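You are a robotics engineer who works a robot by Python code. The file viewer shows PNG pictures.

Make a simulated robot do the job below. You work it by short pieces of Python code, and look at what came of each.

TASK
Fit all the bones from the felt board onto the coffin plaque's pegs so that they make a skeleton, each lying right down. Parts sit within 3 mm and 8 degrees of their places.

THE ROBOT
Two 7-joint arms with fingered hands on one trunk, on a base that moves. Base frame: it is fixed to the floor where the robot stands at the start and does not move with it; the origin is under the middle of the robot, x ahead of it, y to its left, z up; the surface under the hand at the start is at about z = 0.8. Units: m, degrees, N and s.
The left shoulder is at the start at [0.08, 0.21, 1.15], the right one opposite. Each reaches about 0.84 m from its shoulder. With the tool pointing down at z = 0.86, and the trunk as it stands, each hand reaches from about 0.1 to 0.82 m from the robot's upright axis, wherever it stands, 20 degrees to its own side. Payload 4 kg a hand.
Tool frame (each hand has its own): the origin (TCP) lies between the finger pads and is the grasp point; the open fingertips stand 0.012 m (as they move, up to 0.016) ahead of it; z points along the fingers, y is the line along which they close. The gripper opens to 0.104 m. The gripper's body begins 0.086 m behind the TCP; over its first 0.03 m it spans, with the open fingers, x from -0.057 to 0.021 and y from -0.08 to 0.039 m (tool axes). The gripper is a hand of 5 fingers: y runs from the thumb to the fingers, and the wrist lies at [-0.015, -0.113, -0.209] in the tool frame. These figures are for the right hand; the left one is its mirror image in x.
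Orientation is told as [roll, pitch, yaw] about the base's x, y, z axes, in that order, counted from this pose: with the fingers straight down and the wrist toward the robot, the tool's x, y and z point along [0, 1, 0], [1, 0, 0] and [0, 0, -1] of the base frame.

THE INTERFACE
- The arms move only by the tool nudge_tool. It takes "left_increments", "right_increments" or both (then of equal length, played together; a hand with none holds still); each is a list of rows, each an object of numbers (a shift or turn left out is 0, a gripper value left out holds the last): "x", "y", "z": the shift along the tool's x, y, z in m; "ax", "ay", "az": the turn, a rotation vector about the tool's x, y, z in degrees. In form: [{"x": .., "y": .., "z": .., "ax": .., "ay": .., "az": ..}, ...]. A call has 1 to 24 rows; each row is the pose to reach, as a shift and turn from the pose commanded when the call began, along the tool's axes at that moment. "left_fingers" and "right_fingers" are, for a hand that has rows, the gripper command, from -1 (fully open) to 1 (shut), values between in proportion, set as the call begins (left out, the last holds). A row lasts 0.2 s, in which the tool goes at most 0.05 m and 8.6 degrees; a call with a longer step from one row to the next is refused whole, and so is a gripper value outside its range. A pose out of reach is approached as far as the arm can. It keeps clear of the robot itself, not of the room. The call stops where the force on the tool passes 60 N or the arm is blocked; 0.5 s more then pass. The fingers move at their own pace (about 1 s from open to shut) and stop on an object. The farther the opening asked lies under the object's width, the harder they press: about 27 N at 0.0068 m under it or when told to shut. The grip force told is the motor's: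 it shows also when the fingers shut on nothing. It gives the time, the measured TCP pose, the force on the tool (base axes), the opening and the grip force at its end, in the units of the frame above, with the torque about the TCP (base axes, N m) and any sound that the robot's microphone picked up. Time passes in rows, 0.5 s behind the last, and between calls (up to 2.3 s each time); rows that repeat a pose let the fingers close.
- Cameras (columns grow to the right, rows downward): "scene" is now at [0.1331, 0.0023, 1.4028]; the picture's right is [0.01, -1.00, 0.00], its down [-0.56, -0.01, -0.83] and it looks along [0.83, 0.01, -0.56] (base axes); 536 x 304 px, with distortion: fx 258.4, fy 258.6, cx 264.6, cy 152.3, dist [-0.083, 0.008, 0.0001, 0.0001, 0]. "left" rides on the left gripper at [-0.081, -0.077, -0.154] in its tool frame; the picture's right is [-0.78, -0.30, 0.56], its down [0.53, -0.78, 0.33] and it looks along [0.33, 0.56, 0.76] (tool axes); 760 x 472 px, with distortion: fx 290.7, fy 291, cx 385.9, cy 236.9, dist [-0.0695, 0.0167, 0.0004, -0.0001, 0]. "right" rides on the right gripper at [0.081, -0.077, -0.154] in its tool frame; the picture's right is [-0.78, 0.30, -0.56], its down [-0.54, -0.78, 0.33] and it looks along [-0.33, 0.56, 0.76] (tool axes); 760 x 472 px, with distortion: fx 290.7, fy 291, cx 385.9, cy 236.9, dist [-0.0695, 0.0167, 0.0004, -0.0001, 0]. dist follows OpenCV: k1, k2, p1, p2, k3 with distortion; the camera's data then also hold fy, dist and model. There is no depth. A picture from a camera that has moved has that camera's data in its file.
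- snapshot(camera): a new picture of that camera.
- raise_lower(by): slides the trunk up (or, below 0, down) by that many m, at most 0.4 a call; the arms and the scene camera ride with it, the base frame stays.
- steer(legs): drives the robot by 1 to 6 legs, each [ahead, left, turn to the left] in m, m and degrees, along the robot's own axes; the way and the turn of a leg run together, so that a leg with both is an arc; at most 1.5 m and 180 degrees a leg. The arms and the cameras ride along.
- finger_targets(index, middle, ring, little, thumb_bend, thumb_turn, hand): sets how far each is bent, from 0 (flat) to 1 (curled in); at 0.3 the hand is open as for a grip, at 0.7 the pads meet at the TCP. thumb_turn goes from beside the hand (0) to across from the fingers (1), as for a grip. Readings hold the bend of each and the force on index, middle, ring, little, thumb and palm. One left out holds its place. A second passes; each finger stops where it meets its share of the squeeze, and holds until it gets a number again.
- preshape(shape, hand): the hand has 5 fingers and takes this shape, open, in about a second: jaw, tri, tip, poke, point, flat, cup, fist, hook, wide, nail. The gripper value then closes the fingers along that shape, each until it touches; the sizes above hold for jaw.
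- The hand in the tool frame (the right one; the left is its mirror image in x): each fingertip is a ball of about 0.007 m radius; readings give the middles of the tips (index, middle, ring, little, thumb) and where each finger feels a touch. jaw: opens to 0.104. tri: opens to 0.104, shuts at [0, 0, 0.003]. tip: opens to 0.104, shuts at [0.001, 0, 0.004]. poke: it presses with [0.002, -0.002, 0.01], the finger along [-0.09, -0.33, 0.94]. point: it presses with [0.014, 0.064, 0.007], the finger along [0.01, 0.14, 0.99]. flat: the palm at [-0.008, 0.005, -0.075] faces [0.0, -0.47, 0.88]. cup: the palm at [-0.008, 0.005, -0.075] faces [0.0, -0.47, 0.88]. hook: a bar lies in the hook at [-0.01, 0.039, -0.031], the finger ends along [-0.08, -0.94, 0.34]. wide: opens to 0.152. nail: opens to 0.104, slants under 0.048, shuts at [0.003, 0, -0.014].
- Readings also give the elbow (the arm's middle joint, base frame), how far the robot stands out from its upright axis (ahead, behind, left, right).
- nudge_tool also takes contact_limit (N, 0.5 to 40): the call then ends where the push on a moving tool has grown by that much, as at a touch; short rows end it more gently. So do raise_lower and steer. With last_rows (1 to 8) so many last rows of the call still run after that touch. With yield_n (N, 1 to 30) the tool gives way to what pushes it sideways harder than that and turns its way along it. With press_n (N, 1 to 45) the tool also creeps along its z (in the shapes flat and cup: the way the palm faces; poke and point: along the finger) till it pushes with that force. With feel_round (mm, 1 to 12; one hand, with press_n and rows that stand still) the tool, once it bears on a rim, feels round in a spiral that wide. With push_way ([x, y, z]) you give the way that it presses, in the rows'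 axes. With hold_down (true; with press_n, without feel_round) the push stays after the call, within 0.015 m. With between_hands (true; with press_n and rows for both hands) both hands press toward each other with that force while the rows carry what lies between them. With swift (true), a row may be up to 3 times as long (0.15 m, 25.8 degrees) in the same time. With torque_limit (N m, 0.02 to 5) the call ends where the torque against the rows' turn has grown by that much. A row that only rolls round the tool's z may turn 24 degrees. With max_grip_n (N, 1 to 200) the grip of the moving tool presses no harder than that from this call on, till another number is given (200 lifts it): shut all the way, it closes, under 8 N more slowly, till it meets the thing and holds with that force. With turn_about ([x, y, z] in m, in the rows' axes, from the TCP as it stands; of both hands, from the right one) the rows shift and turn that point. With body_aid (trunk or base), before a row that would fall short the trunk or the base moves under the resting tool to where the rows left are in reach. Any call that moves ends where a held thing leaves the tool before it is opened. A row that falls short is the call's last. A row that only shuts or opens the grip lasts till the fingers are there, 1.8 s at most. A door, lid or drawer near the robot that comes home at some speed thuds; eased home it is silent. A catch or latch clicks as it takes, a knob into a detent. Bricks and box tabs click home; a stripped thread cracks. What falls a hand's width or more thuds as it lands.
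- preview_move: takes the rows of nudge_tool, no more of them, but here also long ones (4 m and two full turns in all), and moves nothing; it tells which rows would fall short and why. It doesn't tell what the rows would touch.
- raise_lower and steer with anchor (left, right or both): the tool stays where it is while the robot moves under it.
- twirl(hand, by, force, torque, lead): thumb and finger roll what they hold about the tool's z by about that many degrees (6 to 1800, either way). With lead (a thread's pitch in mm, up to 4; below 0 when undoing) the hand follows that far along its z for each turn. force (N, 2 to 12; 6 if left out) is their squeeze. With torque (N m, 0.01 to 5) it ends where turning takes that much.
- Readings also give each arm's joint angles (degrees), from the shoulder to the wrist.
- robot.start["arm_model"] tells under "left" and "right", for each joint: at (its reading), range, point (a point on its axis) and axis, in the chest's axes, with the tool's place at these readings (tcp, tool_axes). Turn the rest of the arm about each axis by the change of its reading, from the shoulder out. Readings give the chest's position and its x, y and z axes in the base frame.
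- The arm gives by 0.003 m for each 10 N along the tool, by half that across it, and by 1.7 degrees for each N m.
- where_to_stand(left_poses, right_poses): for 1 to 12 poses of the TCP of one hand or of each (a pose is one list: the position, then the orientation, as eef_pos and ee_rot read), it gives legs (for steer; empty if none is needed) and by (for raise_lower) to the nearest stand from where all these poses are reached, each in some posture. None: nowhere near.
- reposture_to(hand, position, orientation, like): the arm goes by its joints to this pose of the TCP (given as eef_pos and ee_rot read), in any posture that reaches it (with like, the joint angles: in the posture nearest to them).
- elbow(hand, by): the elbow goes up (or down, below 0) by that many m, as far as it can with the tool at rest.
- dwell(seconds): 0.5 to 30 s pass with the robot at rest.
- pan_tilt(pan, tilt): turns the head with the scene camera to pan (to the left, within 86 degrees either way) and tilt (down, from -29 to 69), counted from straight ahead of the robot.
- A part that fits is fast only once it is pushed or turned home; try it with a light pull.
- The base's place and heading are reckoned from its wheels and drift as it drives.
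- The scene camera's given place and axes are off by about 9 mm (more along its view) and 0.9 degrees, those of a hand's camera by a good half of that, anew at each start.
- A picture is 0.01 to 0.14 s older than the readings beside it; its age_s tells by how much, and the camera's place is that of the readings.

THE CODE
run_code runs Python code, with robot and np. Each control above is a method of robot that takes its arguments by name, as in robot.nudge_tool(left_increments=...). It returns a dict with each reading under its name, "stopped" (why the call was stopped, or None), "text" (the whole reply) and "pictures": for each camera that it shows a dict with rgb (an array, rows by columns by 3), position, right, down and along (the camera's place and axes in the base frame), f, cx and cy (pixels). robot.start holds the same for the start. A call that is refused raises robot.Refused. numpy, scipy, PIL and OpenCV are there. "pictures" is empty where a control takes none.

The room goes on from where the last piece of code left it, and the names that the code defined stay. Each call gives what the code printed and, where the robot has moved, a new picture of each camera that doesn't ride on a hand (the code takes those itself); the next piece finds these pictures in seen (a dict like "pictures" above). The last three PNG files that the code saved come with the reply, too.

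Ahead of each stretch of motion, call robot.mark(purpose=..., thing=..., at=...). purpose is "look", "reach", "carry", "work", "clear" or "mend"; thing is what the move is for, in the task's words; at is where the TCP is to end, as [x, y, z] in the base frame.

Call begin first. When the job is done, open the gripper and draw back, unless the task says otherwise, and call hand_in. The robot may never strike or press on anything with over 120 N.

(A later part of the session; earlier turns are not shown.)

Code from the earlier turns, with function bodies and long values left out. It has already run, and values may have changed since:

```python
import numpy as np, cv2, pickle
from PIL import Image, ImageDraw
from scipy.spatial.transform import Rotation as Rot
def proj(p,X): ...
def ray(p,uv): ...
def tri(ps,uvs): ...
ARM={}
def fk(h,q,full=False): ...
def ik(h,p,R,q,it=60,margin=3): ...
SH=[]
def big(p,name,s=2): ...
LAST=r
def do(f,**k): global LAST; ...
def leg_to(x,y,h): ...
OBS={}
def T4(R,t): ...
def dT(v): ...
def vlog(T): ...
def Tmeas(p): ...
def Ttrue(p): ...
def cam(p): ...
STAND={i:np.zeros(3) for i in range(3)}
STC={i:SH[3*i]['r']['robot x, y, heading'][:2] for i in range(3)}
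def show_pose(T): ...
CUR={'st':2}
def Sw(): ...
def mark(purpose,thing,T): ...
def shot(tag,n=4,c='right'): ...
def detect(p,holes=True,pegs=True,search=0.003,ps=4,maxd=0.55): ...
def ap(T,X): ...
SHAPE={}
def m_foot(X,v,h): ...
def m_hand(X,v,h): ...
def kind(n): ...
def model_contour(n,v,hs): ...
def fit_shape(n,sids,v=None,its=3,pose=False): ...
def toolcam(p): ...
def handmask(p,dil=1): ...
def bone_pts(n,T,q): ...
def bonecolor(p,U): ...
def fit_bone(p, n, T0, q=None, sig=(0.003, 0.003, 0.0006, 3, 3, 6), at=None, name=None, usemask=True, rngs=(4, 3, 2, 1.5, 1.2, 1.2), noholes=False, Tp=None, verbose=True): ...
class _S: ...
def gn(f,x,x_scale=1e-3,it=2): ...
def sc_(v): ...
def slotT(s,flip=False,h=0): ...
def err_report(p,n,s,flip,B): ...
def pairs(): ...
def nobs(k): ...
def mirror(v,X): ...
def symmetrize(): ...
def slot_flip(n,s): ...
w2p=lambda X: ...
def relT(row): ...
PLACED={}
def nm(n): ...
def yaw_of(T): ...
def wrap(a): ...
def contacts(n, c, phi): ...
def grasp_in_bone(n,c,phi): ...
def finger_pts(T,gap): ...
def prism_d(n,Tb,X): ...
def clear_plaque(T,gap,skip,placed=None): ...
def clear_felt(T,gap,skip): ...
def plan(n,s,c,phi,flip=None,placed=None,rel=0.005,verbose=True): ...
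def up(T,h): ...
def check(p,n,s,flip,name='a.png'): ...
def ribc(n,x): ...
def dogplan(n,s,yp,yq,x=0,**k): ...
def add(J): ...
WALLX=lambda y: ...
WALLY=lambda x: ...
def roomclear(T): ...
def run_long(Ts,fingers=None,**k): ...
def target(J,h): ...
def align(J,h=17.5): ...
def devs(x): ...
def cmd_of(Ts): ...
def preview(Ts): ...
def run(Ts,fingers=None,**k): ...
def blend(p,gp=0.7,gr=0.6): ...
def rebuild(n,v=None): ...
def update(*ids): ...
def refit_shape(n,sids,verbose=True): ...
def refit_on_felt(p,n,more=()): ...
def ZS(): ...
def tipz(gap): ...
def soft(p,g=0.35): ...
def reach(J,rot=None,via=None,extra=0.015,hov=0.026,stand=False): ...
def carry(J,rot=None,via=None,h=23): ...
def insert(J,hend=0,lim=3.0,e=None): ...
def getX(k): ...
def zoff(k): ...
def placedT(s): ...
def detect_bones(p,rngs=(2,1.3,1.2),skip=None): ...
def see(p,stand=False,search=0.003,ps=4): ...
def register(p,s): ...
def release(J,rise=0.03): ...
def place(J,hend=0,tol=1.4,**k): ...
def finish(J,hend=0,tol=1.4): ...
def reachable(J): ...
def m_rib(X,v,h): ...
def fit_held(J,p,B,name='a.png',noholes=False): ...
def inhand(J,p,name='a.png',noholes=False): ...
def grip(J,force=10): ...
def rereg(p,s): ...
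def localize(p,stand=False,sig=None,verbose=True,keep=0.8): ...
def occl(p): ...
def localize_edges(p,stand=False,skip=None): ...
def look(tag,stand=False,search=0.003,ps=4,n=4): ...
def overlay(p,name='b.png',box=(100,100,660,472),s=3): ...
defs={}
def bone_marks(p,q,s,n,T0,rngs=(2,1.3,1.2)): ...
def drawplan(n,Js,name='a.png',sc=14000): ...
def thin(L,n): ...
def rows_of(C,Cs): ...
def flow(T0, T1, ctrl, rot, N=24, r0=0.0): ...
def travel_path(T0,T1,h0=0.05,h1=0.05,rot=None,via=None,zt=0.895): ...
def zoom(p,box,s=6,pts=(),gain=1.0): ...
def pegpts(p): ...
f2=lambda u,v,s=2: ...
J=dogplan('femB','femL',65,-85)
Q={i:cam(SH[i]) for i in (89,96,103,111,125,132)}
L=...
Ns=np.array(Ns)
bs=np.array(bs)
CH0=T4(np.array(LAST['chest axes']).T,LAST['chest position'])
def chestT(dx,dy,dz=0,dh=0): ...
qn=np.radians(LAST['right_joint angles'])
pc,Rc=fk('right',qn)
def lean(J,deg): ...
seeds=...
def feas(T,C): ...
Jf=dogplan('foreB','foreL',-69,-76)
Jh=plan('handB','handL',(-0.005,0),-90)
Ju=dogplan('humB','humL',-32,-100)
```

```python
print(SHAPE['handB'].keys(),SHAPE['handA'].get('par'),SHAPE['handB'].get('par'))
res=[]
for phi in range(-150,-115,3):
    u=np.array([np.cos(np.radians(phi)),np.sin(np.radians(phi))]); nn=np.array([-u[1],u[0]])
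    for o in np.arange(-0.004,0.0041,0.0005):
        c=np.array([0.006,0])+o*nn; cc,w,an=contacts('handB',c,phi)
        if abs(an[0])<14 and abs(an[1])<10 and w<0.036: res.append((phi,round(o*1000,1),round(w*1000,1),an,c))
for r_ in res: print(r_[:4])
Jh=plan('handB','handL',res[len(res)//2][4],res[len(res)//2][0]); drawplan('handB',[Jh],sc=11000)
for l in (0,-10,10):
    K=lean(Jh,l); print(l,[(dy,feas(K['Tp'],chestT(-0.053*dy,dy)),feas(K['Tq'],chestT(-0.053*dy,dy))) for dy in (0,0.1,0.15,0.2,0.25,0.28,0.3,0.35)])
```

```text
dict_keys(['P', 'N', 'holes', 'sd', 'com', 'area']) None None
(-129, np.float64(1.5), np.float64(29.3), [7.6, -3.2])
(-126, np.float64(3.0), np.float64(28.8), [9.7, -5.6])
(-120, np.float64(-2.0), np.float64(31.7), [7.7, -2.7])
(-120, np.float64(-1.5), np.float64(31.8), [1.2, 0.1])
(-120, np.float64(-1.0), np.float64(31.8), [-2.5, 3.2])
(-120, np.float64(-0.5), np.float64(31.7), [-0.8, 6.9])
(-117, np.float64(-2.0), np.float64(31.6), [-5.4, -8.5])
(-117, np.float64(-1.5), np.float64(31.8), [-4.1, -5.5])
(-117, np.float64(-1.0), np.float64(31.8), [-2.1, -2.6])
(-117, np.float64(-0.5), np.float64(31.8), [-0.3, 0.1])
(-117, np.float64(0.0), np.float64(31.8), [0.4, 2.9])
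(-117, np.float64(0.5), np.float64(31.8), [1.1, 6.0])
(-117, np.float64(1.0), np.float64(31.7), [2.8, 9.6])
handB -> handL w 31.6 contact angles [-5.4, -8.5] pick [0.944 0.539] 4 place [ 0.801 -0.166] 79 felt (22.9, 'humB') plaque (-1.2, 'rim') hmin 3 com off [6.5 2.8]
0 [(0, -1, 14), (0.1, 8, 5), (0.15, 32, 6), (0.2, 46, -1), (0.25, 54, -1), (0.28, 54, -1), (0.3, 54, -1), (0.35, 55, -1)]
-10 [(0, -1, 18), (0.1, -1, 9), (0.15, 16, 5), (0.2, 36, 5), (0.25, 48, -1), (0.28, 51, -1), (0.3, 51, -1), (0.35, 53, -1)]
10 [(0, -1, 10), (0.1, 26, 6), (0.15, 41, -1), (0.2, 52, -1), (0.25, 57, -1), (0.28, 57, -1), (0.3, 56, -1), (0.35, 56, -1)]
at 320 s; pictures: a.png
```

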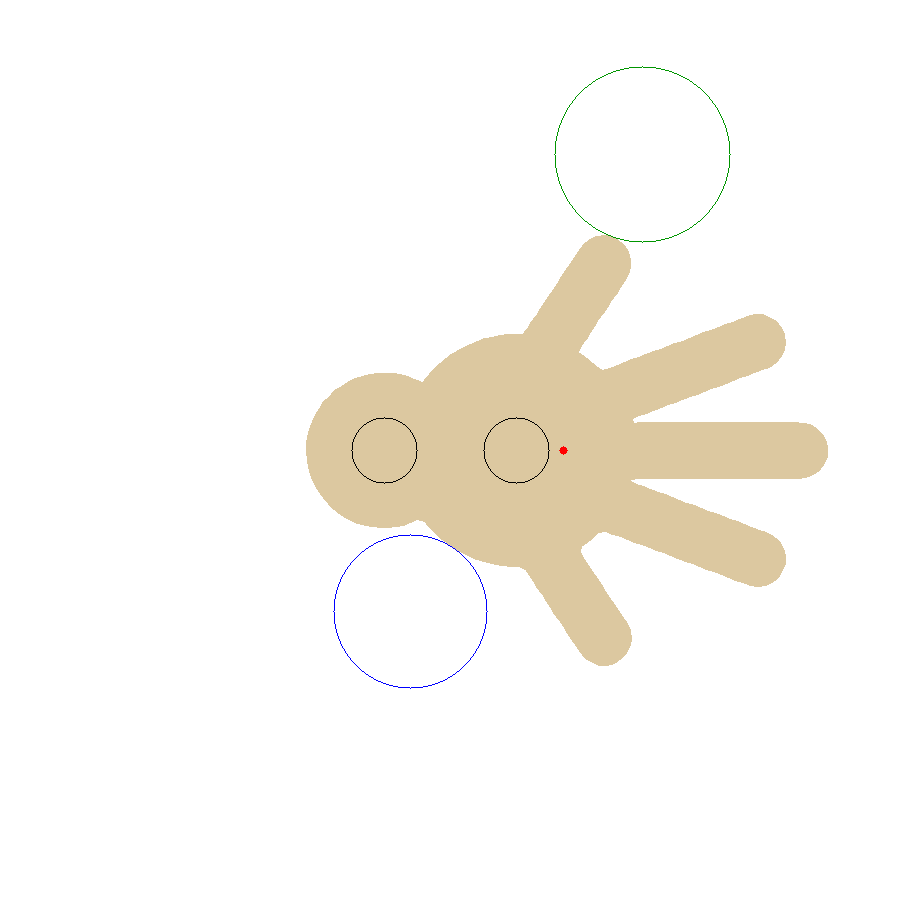

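```python
def cof(phi,o):
    u=np.array([np.cos(np.radians(phi)),np.sin(np.radians(phi))]); return np.array([0.006,0])+o*np.array([-u[1],u[0]])
for phi in (-135,-133,-131,-129,-127):
    print(phi,[(o,round(contacts('handB',cof(phi,o/1000),phi)[1]*1000,1),contacts('handB',cof(phi,o/1000),phi)[2]) for o in (-1,-0.5,0,0.5,1,1.5,2,2.5)])
Jh=plan('handB','handL',cof(-131,0.0006),-131); drawplan('handB',[Jh],sc=11000)
for l in (0,-10,-15):
    K=lean(Jh,l); print(l,[(dy,feas(K['Tp'],chestT(-0.053*dy,dy)),feas(K['Tq'],chestT(-0.053*dy,dy))) for dy in (0.1,0.125,0.15,0.175,0.2,0.225,0.25,0.28)])
for l in (15,20,25):
    K=lean(Ju,l); print('hum',l,[(dy,feas(K['Tp'],chestT(-0.053*dy,dy)),feas(K['Tq'],chestT(-0.053*dy,dy))) for dy in (0.15,0.175,0.2,0.225,0.25,0.28,0.3,0.33)])
```

```text
-135 [(-1, np.float64(32.4), [31.8, -30.2]), (-0.5, np.float64(33.1), [35.0, -55.7]), (0, np.float64(33.4), [38.7, -52.9]), (0.5, np.float64(33.5), [42.4, -48.5]), (1, np.float64(33.5), [44.5, -45.8]), (1.5, np.float64(33.5), [43.8, -43.3]), (2, np.float64(33.5), [34.6, -40.2]), (2.5, np.float64(33.6), [24.7, -36.2])]
-133 [(-1, np.float64(32.1), [34.4, 18.4]), (-0.5, np.float64(31.4), [38.3, -0.4]), (0, np.float64(31.2), [41.2, -31.8]), (0.5, np.float64(31.6), [42.8, -54.1]), (1, np.float64(31.9), [39.9, -50.8]), (1.5, np.float64(31.9), [30.6, -46.8]), (2, np.float64(32.1), [20.0, -44.0]), (2.5, np.float64(32.6), [14.0, -41.5])]
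-131 [(-1, np.float64(32.0), [37.3, 22.8]), (-0.5, np.float64(31.3), [40.0, 24.2]), (0, np.float64(30.6), [41.0, 21.0]), (0.5, np.float64(30.0), [35.6, -2.3]), (1, np.float64(29.8), [25.8, -33.2]), (1.5, np.float64(30.5), [16.7, -52.5]), (2, np.float64(31.0), [10.5, -49.1]), (2.5, np.float64(31.5), [8.9, -44.9])]
-129 [(-1, np.float64(31.8), [38.4, 20.7]), (-0.5, np.float64(31.2), [38.8, 22.9]), (0, np.float64(30.6), [31.4, 24.9]), (0.5, np.float64(30.0), [21.8, 25.8]), (1, np.float64(29.6), [13.1, 21.2]), (1.5, np.float64(29.3), [7.6, -3.2]), (2, np.float64(29.6), [7.3, -33.5]), (2.5, np.float64(30.3), [9.3, -50.9])]
-127 [(-1, np.float64(31.6), [35.1, 18.5]), (-0.5, np.float64(31.1), [27.2, 20.8]), (0, np.float64(30.6), [17.8, 22.9]), (0.5, np.float64(30.3), [9.6, 25.1]), (1, np.float64(30.1), [4.8, 27.0]), (1.5, np.float64(29.8), [5.7, 27.7]), (2, np.float64(29.4), [7.7, 21.6]), (2.5, np.float64(29.0), [9.6, -5.0])]
handB -> handL w 29.8 contact angles [33.8, -6.8] pick [0.946 0.542] -10 place [ 0.798 -0.164] 65 felt (22.4, 'humB') plaque (-0.5, 'rim') hmin 2 com off [3.3 0.5]
0 [(0.1, -1, 9), (0.125, -1, 6), (0.15, 19, 5), (0.175, 29, 9), (0.2, 37, 5), (0.225, 44, -1), (0.25, 49, -1), (0.28, 50, -1)]
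-10 [(0.1, -1, 14), (0.125, -1, 11), (0.15, -1, 8), (0.175, 5, 8), (0.2, 21, 8), (0.225, 30, 4), (0.25, 38, -1), (0.28, 45, -1)]
-15 [(0.1, -1, 16), (0.125, -1, 14), (0.15, -1, 11), (0.175, -1, 9), (0.2, 6, 9), (0.225, 21, 5), (0.25, 31, -1), (0.28, 39, -1)]
hum 15 [(0.15, -1, 48), (0.175, -1, 50), (0.2, -1, 53), (0.225, -1, 50), (0.25, 17, 46), (0.28, 27, 38), (0.3, 32, 33), (0.33, 37, 21)]
hum 20 [(0.15, -1, 51), (0.175, -1, 54), (0.2, -1, 56), (0.225, 17, 52), (0.25, 26, 48), (0.28, 33, 42), (0.3, 37, 39), (0.33, 43, 29)]
hum 25 [(0.15, -1, 55), (0.175, -1, 58), (0.2, 16, 58), (0.225, 25, 54), (0.25, 32, 50), (0.28, 39, 45), (0.3, 42, 41), (0.33, 47, 34)]
at 320 s; pictures: a.png
```

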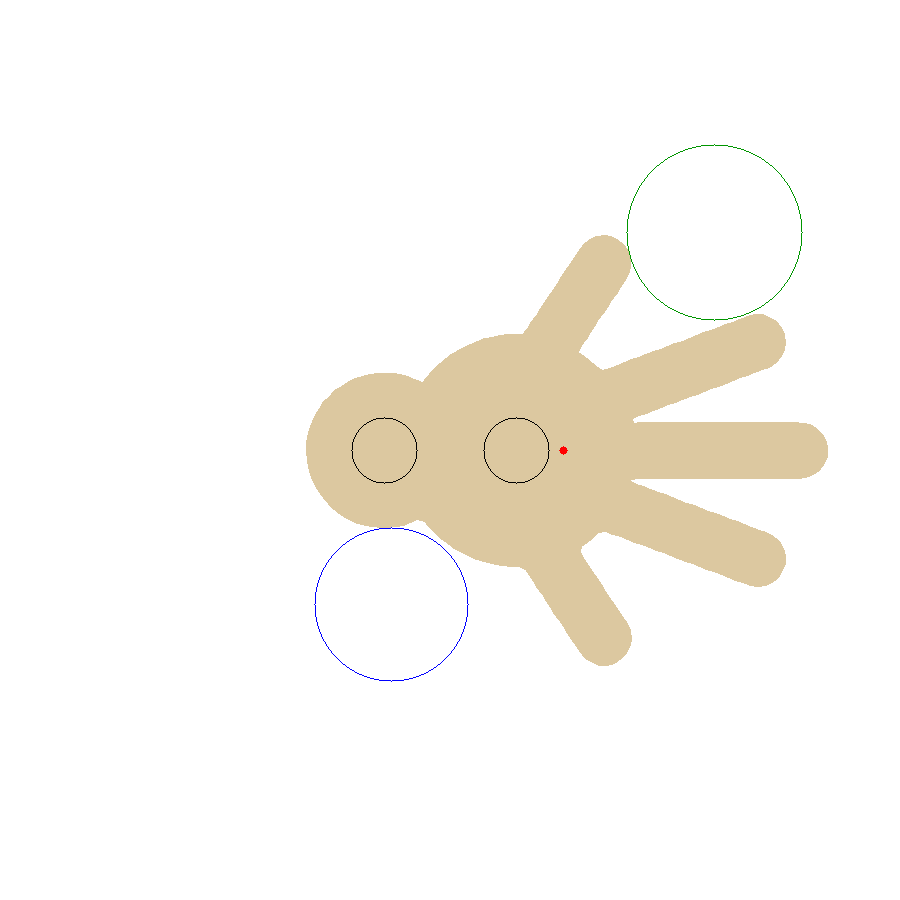

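```python
from scipy.optimize import minimize
RNG=np.degrees(ARM['right']['rng'])
def best_q(T,C):
    X=np.linalg.inv(C)@T; out=[]
    for s in seeds:
        last=None
        for m in (2,5,8,12,16,20,25,30,40):
            q,ok=ik('right',X[:3,3],X[:3,:3],s if last is None else last[1],margin=m,it=120)
            if not ok: break
            last=(m,q)
        if last: 
            el=ap(C,fk('right',last[1],True)[2][3]); out.append((last[0],np.round(np.degrees(last[1])).astype(int).tolist(),np.round(el,2).tolist()))
    return max(out) if out else None
Jc=plan('handB','handL',(-0.005,0),-90); Jd=plan('handB','handL',cof(-129,0.0015),-129)
for nme,K in (('cross',Jc),('diag',Jd)):
    for dy in (0.15,0.1,0,-0.1,-0.2):
        print(nme,dy,best_q(K['Tq'],chestT(-0.053*dy,dy)))
    print(nme,'pick',best_q(K['Tp'],chestT(-0.053*0.3,0.3)))
print('hum',best_q(lean(Ju,18)['Tp'],chestT(-0.016,0.29)),best_q(lean(Ju,18)['Tq'],chestT(-0.016,0.29)))
print('fore',best_q(Jf['Tp'],chestT(-0.016,0.29)),best_q(Jf['Tq'],chestT(-0.016,0.29)))
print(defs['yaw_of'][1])
```

```text
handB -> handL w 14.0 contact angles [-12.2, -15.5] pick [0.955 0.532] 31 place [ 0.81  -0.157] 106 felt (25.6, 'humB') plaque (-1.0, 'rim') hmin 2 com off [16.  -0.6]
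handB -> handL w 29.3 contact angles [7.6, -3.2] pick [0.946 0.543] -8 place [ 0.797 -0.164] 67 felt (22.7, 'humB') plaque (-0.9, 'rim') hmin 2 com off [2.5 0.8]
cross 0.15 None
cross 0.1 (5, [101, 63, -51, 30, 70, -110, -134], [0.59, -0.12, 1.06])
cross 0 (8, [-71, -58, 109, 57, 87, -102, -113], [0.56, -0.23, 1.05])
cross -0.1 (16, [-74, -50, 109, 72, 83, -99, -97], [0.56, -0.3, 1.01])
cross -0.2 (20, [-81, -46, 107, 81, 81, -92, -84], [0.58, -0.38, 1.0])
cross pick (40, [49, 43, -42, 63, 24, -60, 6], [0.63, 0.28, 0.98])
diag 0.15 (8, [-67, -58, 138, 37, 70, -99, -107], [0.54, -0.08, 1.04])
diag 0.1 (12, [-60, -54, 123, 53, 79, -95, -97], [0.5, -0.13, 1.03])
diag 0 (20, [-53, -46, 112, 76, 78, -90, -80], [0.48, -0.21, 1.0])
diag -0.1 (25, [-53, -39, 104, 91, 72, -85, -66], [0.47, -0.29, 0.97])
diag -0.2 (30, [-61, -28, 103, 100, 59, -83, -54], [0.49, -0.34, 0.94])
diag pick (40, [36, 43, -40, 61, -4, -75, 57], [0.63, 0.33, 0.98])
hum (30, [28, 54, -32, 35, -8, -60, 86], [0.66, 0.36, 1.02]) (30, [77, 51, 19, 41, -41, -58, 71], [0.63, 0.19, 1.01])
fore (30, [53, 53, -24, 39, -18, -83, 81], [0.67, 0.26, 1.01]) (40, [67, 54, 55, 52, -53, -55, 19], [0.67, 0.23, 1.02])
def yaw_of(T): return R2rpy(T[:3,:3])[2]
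at 320 s; pictures: none, as the robot has not moved
```

```python
def shifted(Ts,dx,dy): return [T4(np.eye(3),[-dx,-dy,0])@T for T in Ts]
dx,dy=-0.016,0.29
T0=T4(np.eye(3),[dx,dy,0])@CUR['T']; Ku=lean(Ju,18); Kf=lean(Jf,0)
seq=[up(Kf['Tp'],0.03),Kf['Tp'],up(Kf['Tp'],0.06),up(Kf['Tq'],0.06),Kf['Tq'],up(Kf['Tq'],0.06),up(Ku['Tp'],0.06),Ku['Tp'],up(Ku['Tp'],0.06),up(Ku['Tq'],0.06),Ku['Tq'],up(Ku['Tq'],0.06),up(Jc['Tp'],0.06),Jc['Tp'],up(Jc['Tp'],0.06)]
print(preview(shifted(seq,dx,dy)))
for nme,K in (('cross',Jc),('diag',Jd)):
    for dy2 in (0,-0.05,-0.1,-0.15,-0.2):
        A=shifted([up(K['Tp'],0.06),K['Tp']],dx,dy); B=shifted([up(K['Tq'],0.07),K['Tq']],-0.053*dy2,dy2)
        print(nme,dy2,preview(A+thin(travel_path(A[-1],B[0]),12)+B[1:])[:250])
def hull(T): return np.round(ap(T,np.array([[0.081,-0.077,-0.154],[-0.015,-0.113,-0.209],[0.01,0.05,-0.05],[-0.05,0.04,-0.06]])),3).tolist()
print(hull(Ku['Tp']),roomclear(Ku['Tp']),show_pose(Ku['Tp']),show_pose(Ku['Tq']))
print(hull(Jc['Tp']),hull(Kf['Tp']),roomclear(Kf['Tp']))
```

```text
every row is in reach
cross 0 every row is in reach
cross -0.05 every row is in reach
cross -0.1 every row is in reach
cross -0.15 every row is in reach
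cross -0.2 every row is in reach
diag 0 every row is in reach
diag -0.05 every row is in reach
diag -0.1 every row is in reach
diag -0.15 every row is in reach
diag -0.2 every row is in reach
[[0.984, 0.62, 0.993], [0.896, 0.547, 1.016], [1.073, 0.523, 0.872], [1.033, 0.477, 0.863]] 0.016218918225670027 [1.0339, 0.5541, 0.8214, 18.0, 0.0, -31.97] [0.912, -0.1433, 0.8305, 18.0, 0.0, -99.49]
[[0.848, 0.562, 0.976], [0.866, 0.462, 1.031], [0.993, 0.566, 0.872], [1.015, 0.509, 0.882]] [[1.062, 0.319, 0.976], [0.96, 0.318, 1.031], [1.042, 0.175, 0.872], [0.983, 0.163, 0.882]] 0.02800982530034493
at 320 s; pictures: scene
```

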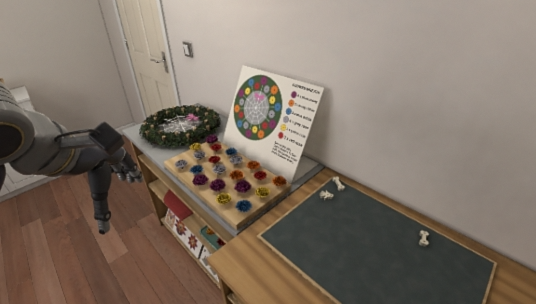

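```python
def baseT(r):
    x,y,h=r['robot x, y, heading']; return T4(Rot.from_euler('z',h,degrees=True).as_matrix(),[x,y,0])
def look(tag,stand=False,search=0.003,ps=4,n=4):
    S0=Sw(); p=shot(tag,n); see(p,stand,search,ps)
    if Tmeas(p)[1,3]<-0.05: localize_edges(p,stand)
    if stand:
        dS=Sw()@np.linalg.inv(S0); CUR['T']=dS@CUR['T']; CUR['C']=dS@CUR['C']; print('   stand',np.round(STAND[CUR['st']]*[1000,1000,57.3],2))
    blend(p); return p
def drive(x,y,h):
    B0=Sw()@baseT(LAST); k0=CUR['st']; S0=Sw()
    r=do(robot.steer,legs=[leg_to(x,y,h)]); k=k0+1; c=np.array(r['robot x, y, heading'][:2])
    STC[k]=c; STAND[k]=np.r_[ap(S0,np.r_[c,0])[:2]-c,STAND[k0][2]]; CUR['st']=k
    D=Sw()@baseT(r)@np.linalg.inv(B0); CUR['T']=D@CUR['T']; CUR['C']=D@CUR['C']
    print('drive',r['stopped'],r['robot x, y, heading'],r['clock'],show_pose(CUR['T']),r['right_eef_pos'],r['right_ee_rot'],r['chest position']); return r
print(STAND,STC)
J=lean(Jf,10)
mark('reach',nm('foreB'),J['Tp'])
r=drive(0.2477-0.016,0.078+0.29,47.7)
p=shot('after drive'); big(p,'a.png')
```

```text
{0: array([-0.00554271, -0.00152463,  0.00056417]), 1: array([-0.00235479, -0.00191335,  0.00197915]), 2: array([0., 0., 0.])} {0: [0.0, -0.0016], 1: [0.1603, -0.002], 2: [0.2477, 0.0781]}
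drive None [0.2332, 0.3685, 47.3] 322.6 [0.7382, 0.0591, 0.8613, -1.06, -1.29, -88.28] [0.7429, 0.0577, 0.8624] [-1.2, -1.3, -87.8] [0.2352, 0.3701, 1.2108]
at 323 s; pictures: scene, a.png
```

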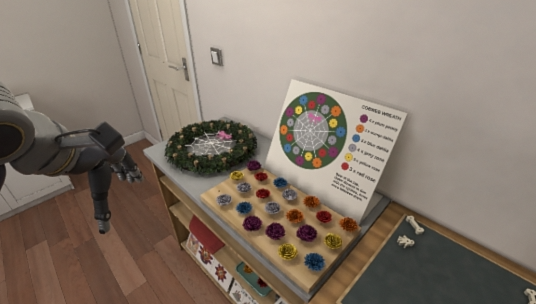

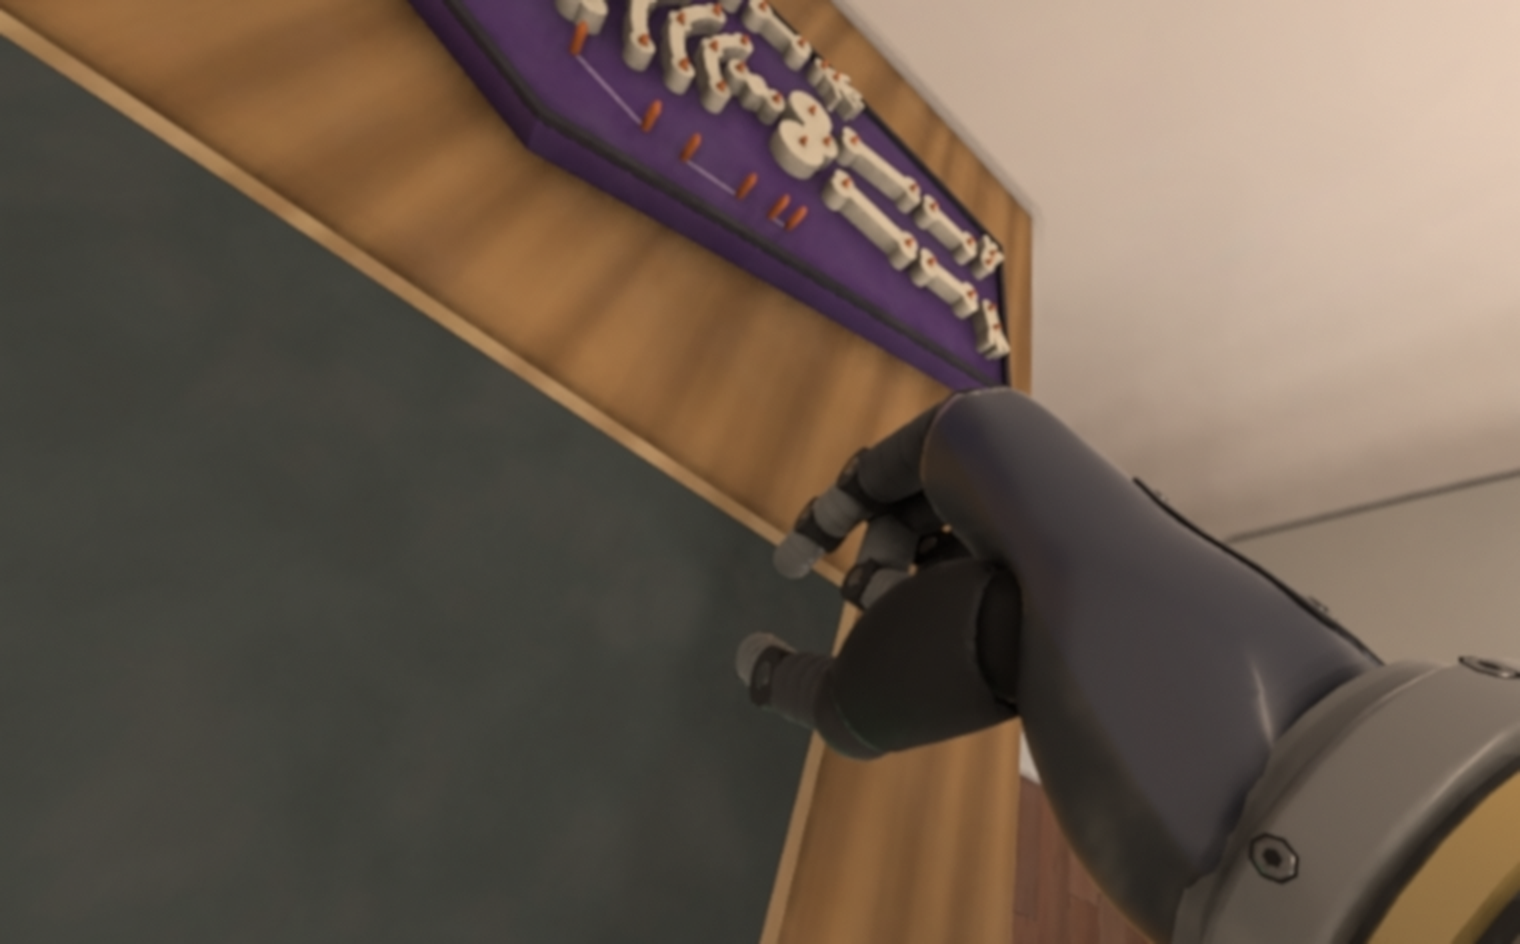

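```python
off=np.linalg.inv(CUR['T'])@CUR['C']
detect(p,search=0.003,ps=8); print({k:np.round(v-proj(cam(p),getX(k)),1).tolist() for k,v in OBS[p['id']].items()})
localize(p,True); detect(p,search=0.0012,ps=2); localize(p,True); print(np.round(STAND[3]*[1000,1000,57.3],2))
CUR['T']=Ttrue(p); CUR['C']=CUR['T']@off; print(np.round(vlog(off)*[1e3,1e3,1e3,57.3,57.3,57.3],2))
def bonepts(p):
    q=cam(p); return [(proj(q,ap(placedT(s),np.c_[SHAPE[n]['P'],0*SHAPE[n]['P'][:,0]][::4])),(0,255,255)) for s,(n,_) in PLACED.items()]
Image.fromarray(zoom(p,(260,0,520,200),6,pegpts(p)+bonepts(p),1.3)).save('a.png')
```

```text
{('p', 'humL', 0): [3.2, -3.2], ('p', 'humL', 1): [2.7, -3.6], ('p', 'foreL', 0): [2.3, -3.7], ('p', 'foreL', 1): [1.9, -4.0]}
loc 139 4 of 4 rms 0.06 d [0.0, -0.01, 0.17, 0.02, -0.01, 0.0] T [0.7425, 0.066, 0.8621, -1.17, -1.33, -87.94]
loc 139 4 of 4 rms 0.07 d [0.0, -0.0, 0.04, 0.01, -0.0, 0.0] T [0.7426, 0.0663, 0.8622, -1.16, -1.33, -87.97]
[ 0.1   9.24 -0.13]
[-0.04 -0.46  0.29 -0.   -0.1   0.08]
at 323 s; pictures: a.png
```

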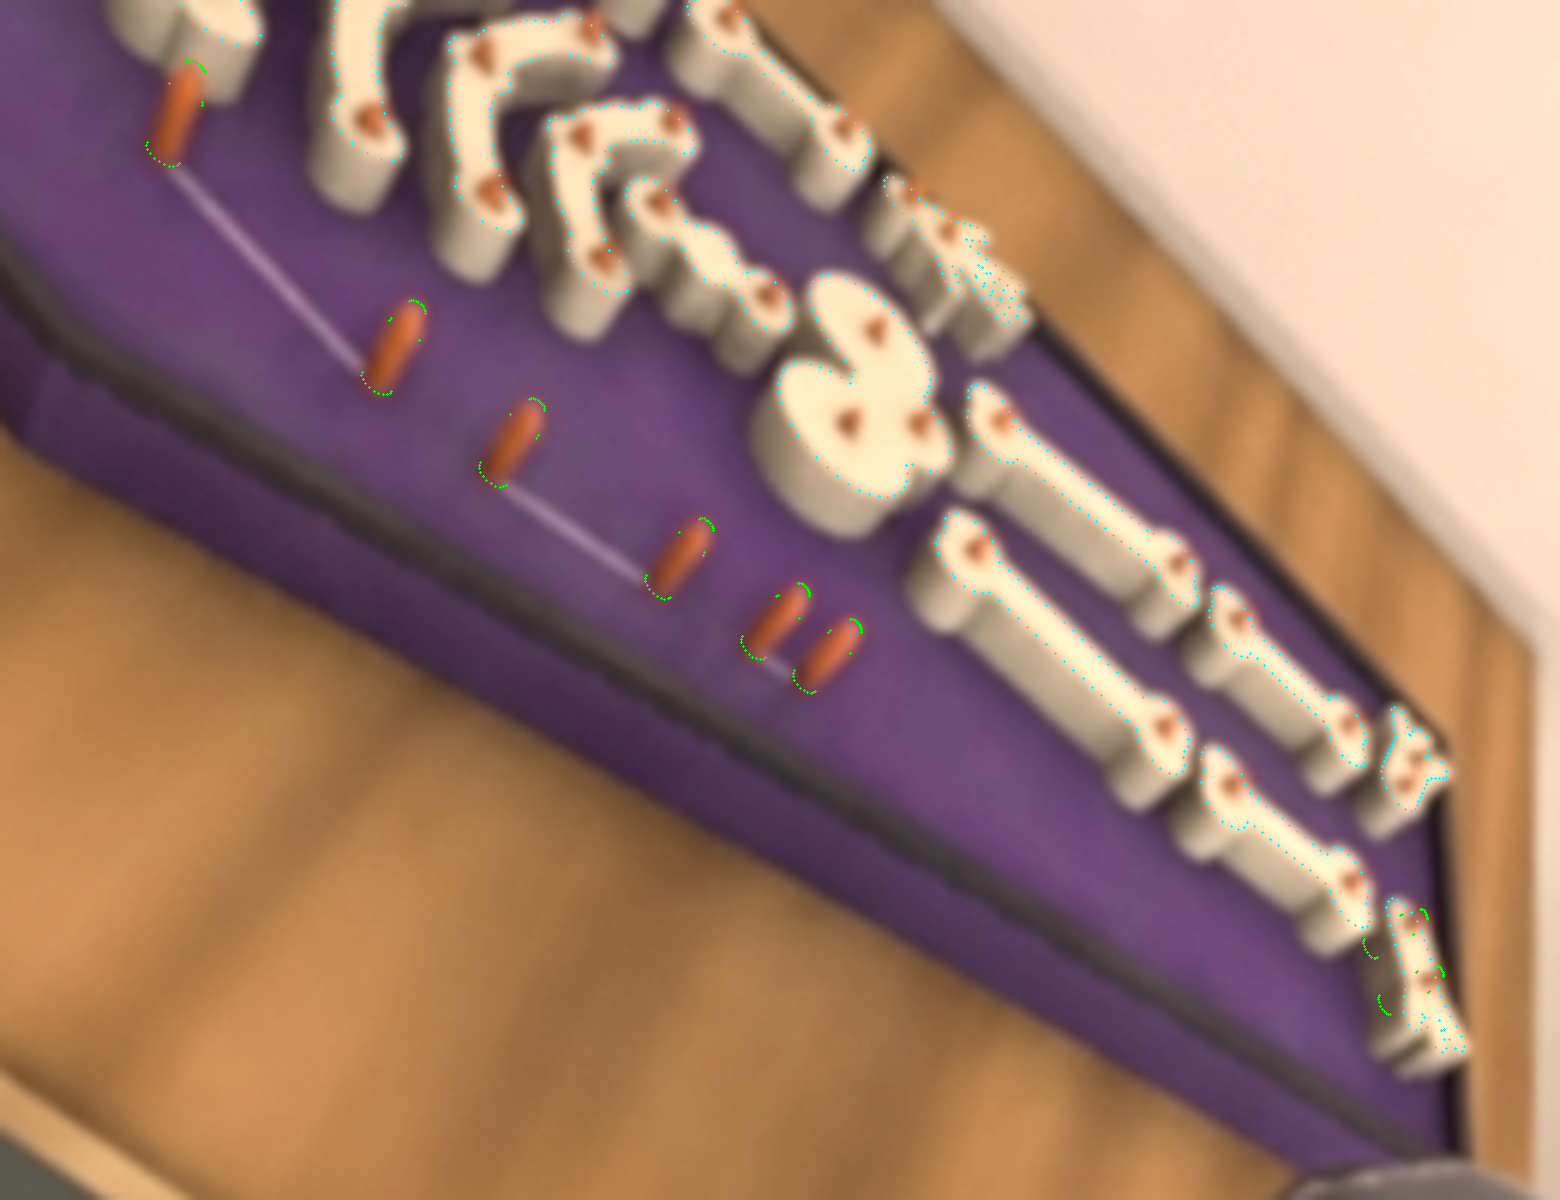

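```python
STSIG=np.array([0.002,0.002,0.004])
for f in ('localize','localize_edges'): exec(defs[f][1].replace('[0.02,0.02,0.03]','STSIG'),globals())
localize_edges(p,True); CUR['T']=Ttrue(p); CUR['C']=CUR['T']@off; print(np.round(STAND[3]*[1000,1000,57.3],2))
J=lean(dogplan('foreB','foreL',-69,-76),10); reachable(J)
p=reach(J,stand=True); print(FITINFO[1].sum(),len(FITINFO[0])); big(p,'b.png')
```

```text
[ 0.1   9.24 -0.13]
foreB -> foreL w 8.8 contact angles [-0.0, 0.0] pick [1.015 0.218] -69 place [ 0.848 -0.147] -76 felt (99, '') plaque (0.1, 'rim') hmin 1 com off [ 0.7 -0.6]
    foreB room 0.055 | every row is in reach
run 10 rows; stopped None | off [0.1, 0.4, 0.7, -0.2, 0.2, -0.1] | F [-0.4, -0.5, 0.7] gap 0.023 grip 0.1 q [32, 46, 30, 58, -49, -72, 65] elb [0.64, 0.35, 0.99] t 325.0 
loc 140 4 of 4 rms 0.17 d [-0.13, 0.09, 0.28, 0.05, 0.04, -0.04] T [1.0137, 0.2161, 0.847, 10.25, -0.18, -68.47]
   marks {'h': 1, 'p': 3, 'b': 0}
   stand [-1.45  6.01 -0.02]
   actual-aimed [0.7, -0.2, -0.9] [-0.07, -0.3, 0.16]  actual-commanded [0.7, -0.2, -0.9] [-0.07, -0.3, 0.16]
shape foreB [0.92, 4.51, 7.56, 4.44] hole r 2.96 shift [0.05, 0.03] 0.0
fit foreB pts 217 of 221 rms 0.12 move [-0.08, -0.13, -0.36, -0.52, -0.07, 0.02] sd [0.08, 0.14, 0.34, 0.39, 0.37, 0.16]
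217 325
at 325 s; pictures: scene, a.png, b.png
```

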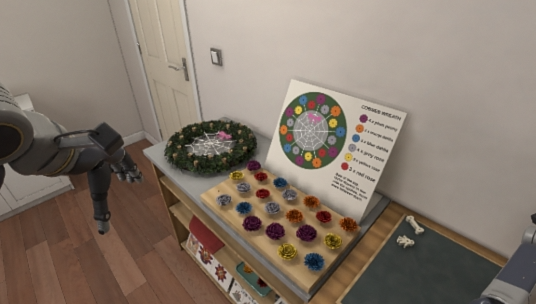

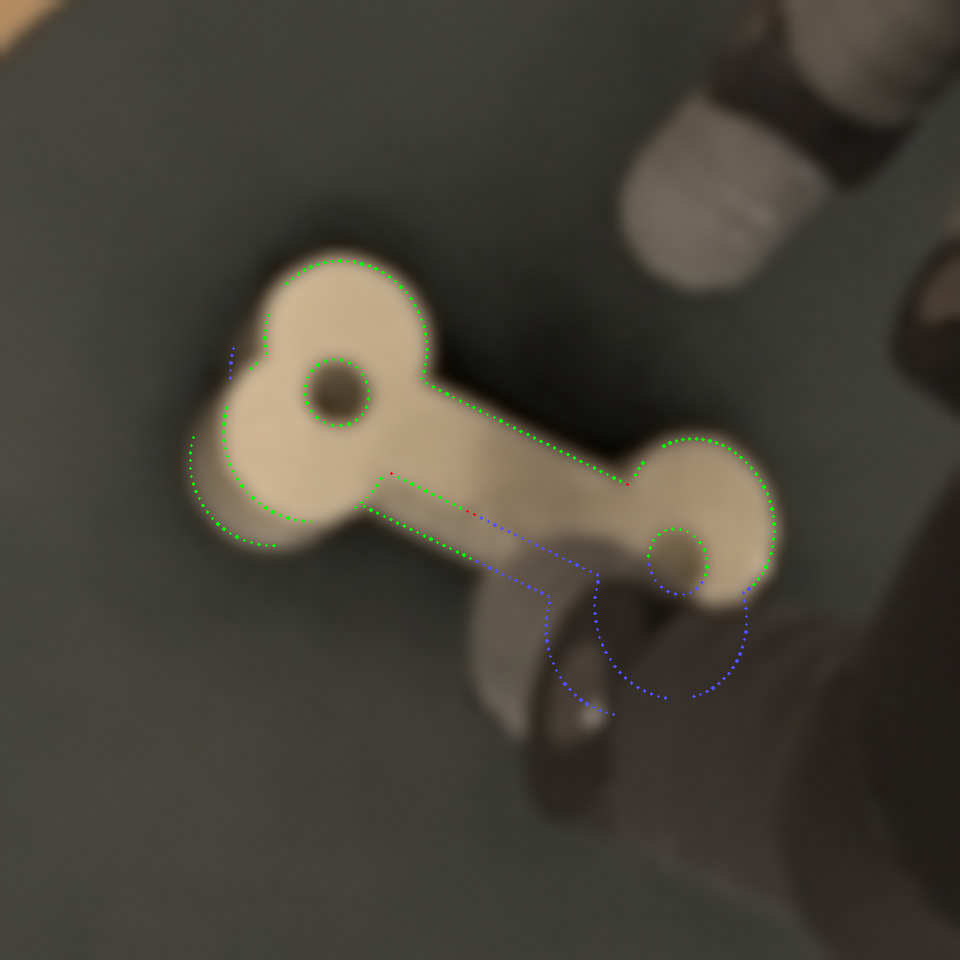

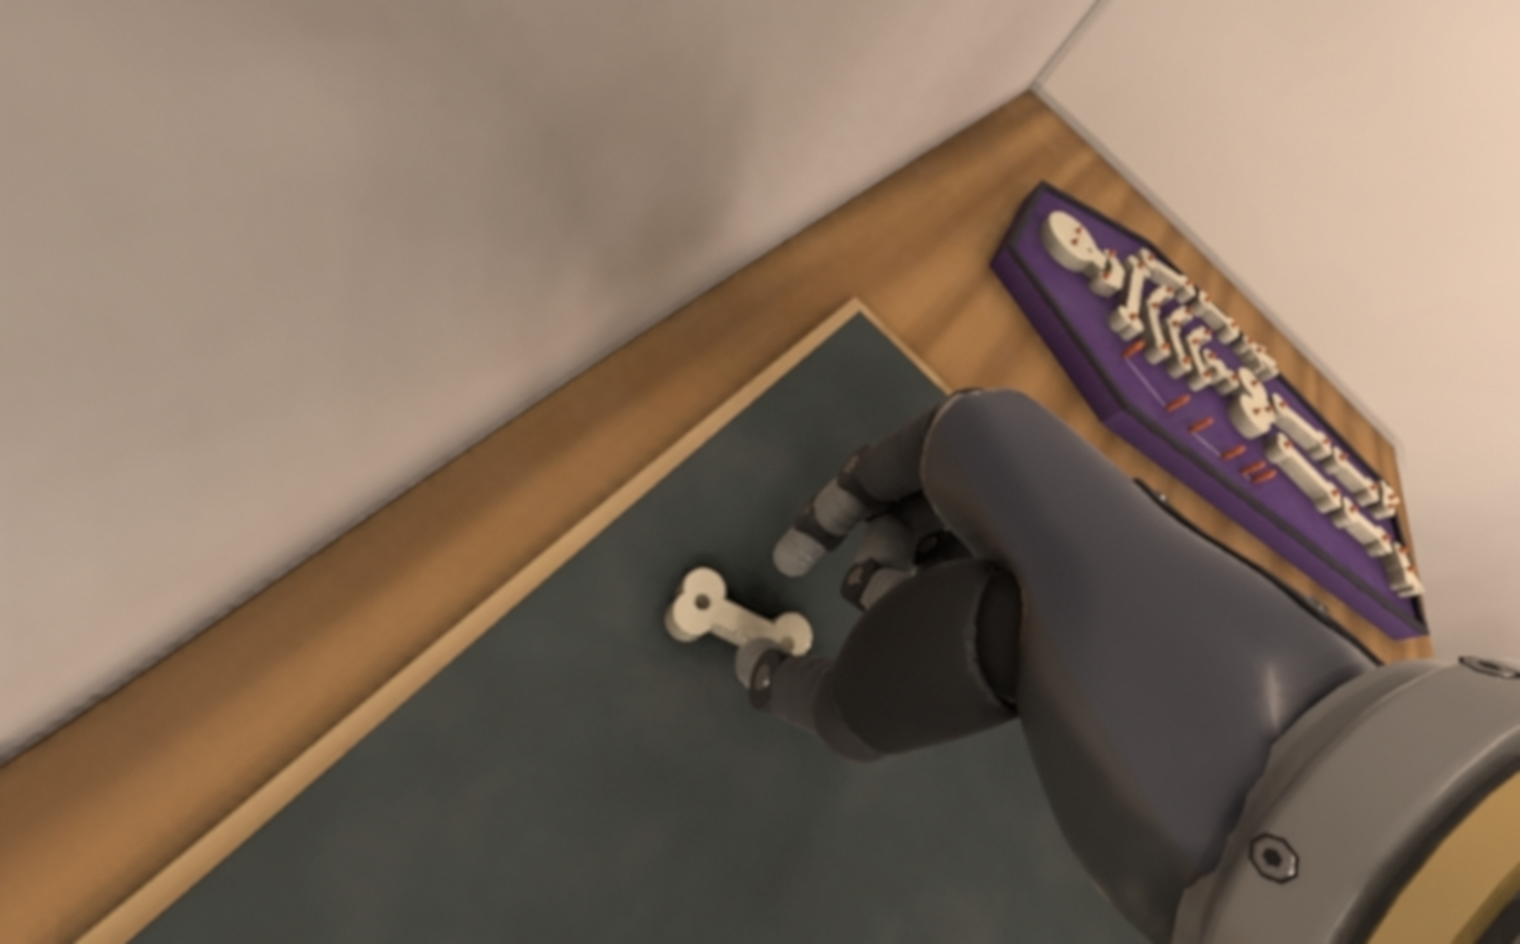

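```python
p=grip(J)
```

```text
run 4 rows; stopped None | off [0.5, 1.7, -0.5, 0.1, -0.0, -0.0] | F [0.2, -0.2, 0.3] gap 0.023 grip 0.1 q [32, 45, 30, 54, -50, -69, 68] elb [0.63, 0.35, 0.99] t 326.0 
loc 141 4 of 4 rms 0.14 d [0.31, -0.33, 0.39, 0.02, 0.02, 0.01] T [1.0154, 0.2178, 0.8214, 10.03, 0.13, -68.81]
   marks {'h': 1, 'p': 3, 'b': 0}
   actual-aimed [1.1, -0.2, -0.1] [0.13, 0.02, 0.06]  actual-commanded [1.3, -0.3, -0.3] [0.1, -0.1, 0.13]
run 3 rows; stopped None | off [0.0, 1.0, -0.8, -0.1, -0.0, -0.0] | F [0.3, 0.2, -0.3] gap 0.0054 grip 9.6 q [32, 45, 30, 54, -50, -69, 68] elb [0.63, 0.35, 0.99] t 327.9 
[9.3, 0.0, 0.0, 0.0, 9.2, 0.1] [0.0001, 0.0087, 0.0046] [-0.0001, -0.0101, 0.0019] [[0.0007, 0.0037, 0.0049], None, None, None, [-0.0002, -0.004, 0.003]]
fit foreB pts 165 of 179 rms 0.18 move [-0.24, -1.34, 0.2, 1.12, -0.63, 4.4] sd [0.07, 0.1, 0.2, 0.49, 0.35, 0.16]
at 328 s; pictures: scene, a.png
```

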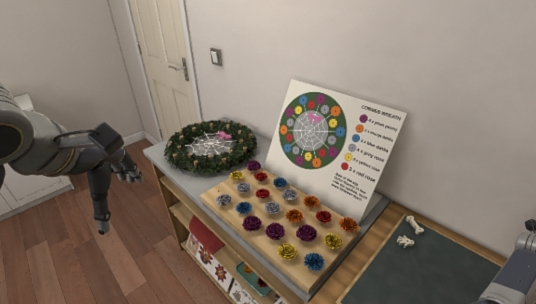

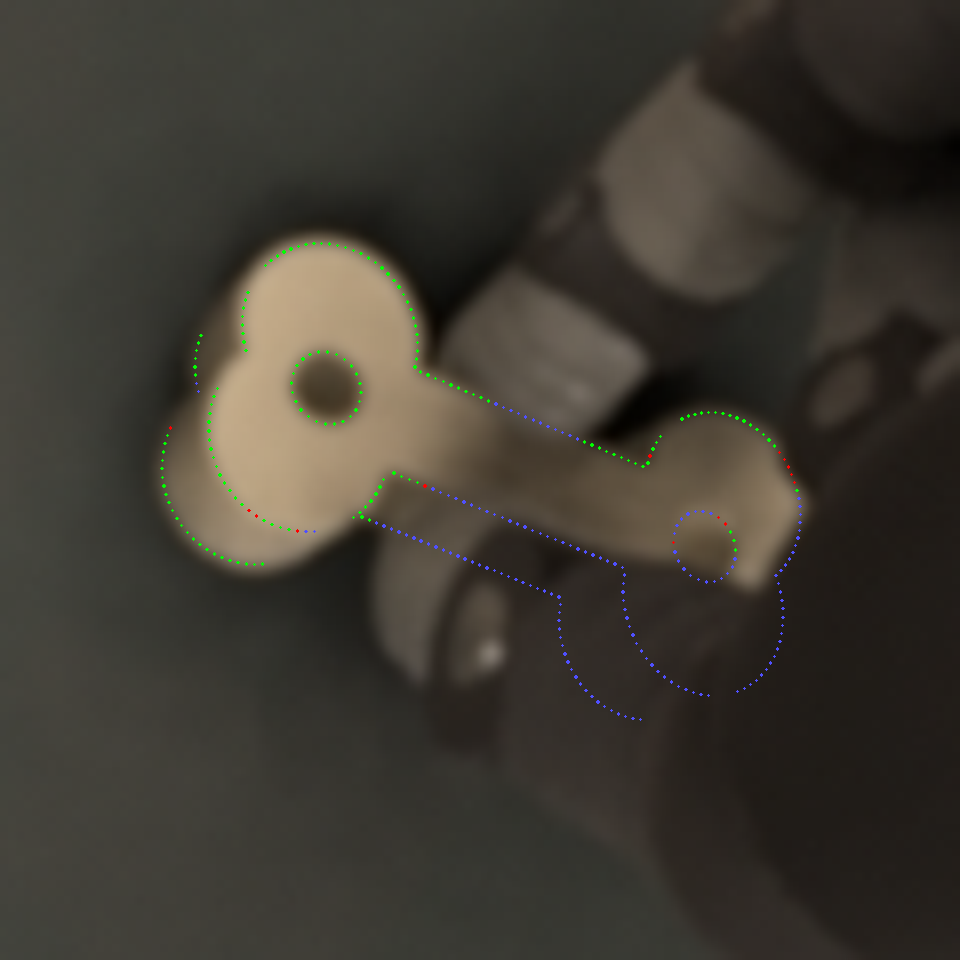

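```python
def carry(J,rot=None,via=None,h=23,stand=False):
    T1=target(J,h); mark('carry',nm(J['n']),target(J,0))
    r=run_long(travel_path(CUR['T'],T1,0.06,0.04,rot,via)); assert r['right_finger forces'][0]>2
    p=look('hover '+J['s'],ps=6,stand=stand); soft(p); return inhand(J,p)
e=carry(J,stand=True); big(SH[-1],'b.png')
assert np.abs(e[:,:2]).max()<8 and e[:,2].min()>17.5 and len(OBS[SH[-1]['id']])>8
e=align(J); print(FITINFO[1].sum())
print([(h,clear_plaque(target(J,h),J['w']+0.0056,J['s'])) for h in (0,1,2,3)])
```

```text
run 13 rows; stopped None | off [0.2, -0.1, 1.3, -0.2, -0.2, -0.1] | F [1.2, -1.1, -1.1] gap 0.0038 grip 9.9 q [72, 46, 40, 61, -35, -60, 25] elb [0.64, 0.21, 0.99] t 331.4 
loc 143 24 of 24 rms 0.10 d [-0.03, 0.05, -0.14, 0.07, 0.02, -0.02] T [0.8484, -0.1457, 0.8516, 9.28, -1.07, -79.66]
   marks {'h': 0, 'p': 2, 'b': 22}
   edges 1156 of 1164 rms 0.14 pegs 2 change [0.02, -0.03, 0.03] sd [0.66, 0.67, 0.2]
   stand [-2.61  4.34  0.13]
   actual-aimed [0.1, 0.3, -1.3] [-0.09, 0.15, 0.04]  actual-commanded [0.1, 0.3, -1.3] [-0.09, 0.15, 0.04]
fit foreB pts 161 of 173 rms 0.17 move [0.31, -1.33, 0.27, 0.25, -0.69, 2.84] sd [0.07, 0.1, 0.2, 0.56, 0.31, 0.17]
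hole bottoms - pegs (dx,dy,height) [[0.79, 0.59, 21.83], [1.05, -0.21, 21.77]] tilt [-0.1  0.9]
run 2 rows; stopped None | off [2.0, 1.6, 1.3, -0.1, 0.3, 0.1] | F [-0.3, 0.4, -0.2] gap 0.0038 grip 10.1 q [73, 46, 41, 60, -33, -60, 23] elb [0.64, 0.21, 0.99] t 332.3 
loc 144 23 of 23 rms 0.10 d [-0.77, -0.46, -0.26, 0.03, -0.02, -0.06] T [0.8485, -0.1458, 0.8466, 9.66, -0.12, -78.35]
   marks {'h': 0, 'p': 2, 'b': 21}
   edges 1144 of 1151 rms 0.15 pegs 2 change [-0.03, -0.0, 0.03] sd [0.08, 0.1, 0.17]
   actual-aimed [1.0, 0.3, -0.7] [0.07, -0.32, -0.05]  actual-commanded [1.0, 0.4, -1.1] [0.02, -0.24, -0.03]
fit foreB pts 163 of 176 rms 0.17 move [0.33, -1.39, 0.22, 0.69, -0.63, 2.8] sd [0.07, 0.1, 0.2, 0.54, 0.3, 0.16]
hole bottoms - pegs (dx,dy,height) [[0.98, 0.38, 16.68], [1.06, 0.34, 16.85]] tilt [-0.2 -0.5]
163
[(0, (-1.1, 'rim')), (1, (-0.5, 'rim')), (2, (0.2, 'rim')), (3, (0.9, 'rim'))]
at 332 s; pictures: scene, b.png, a.png
```

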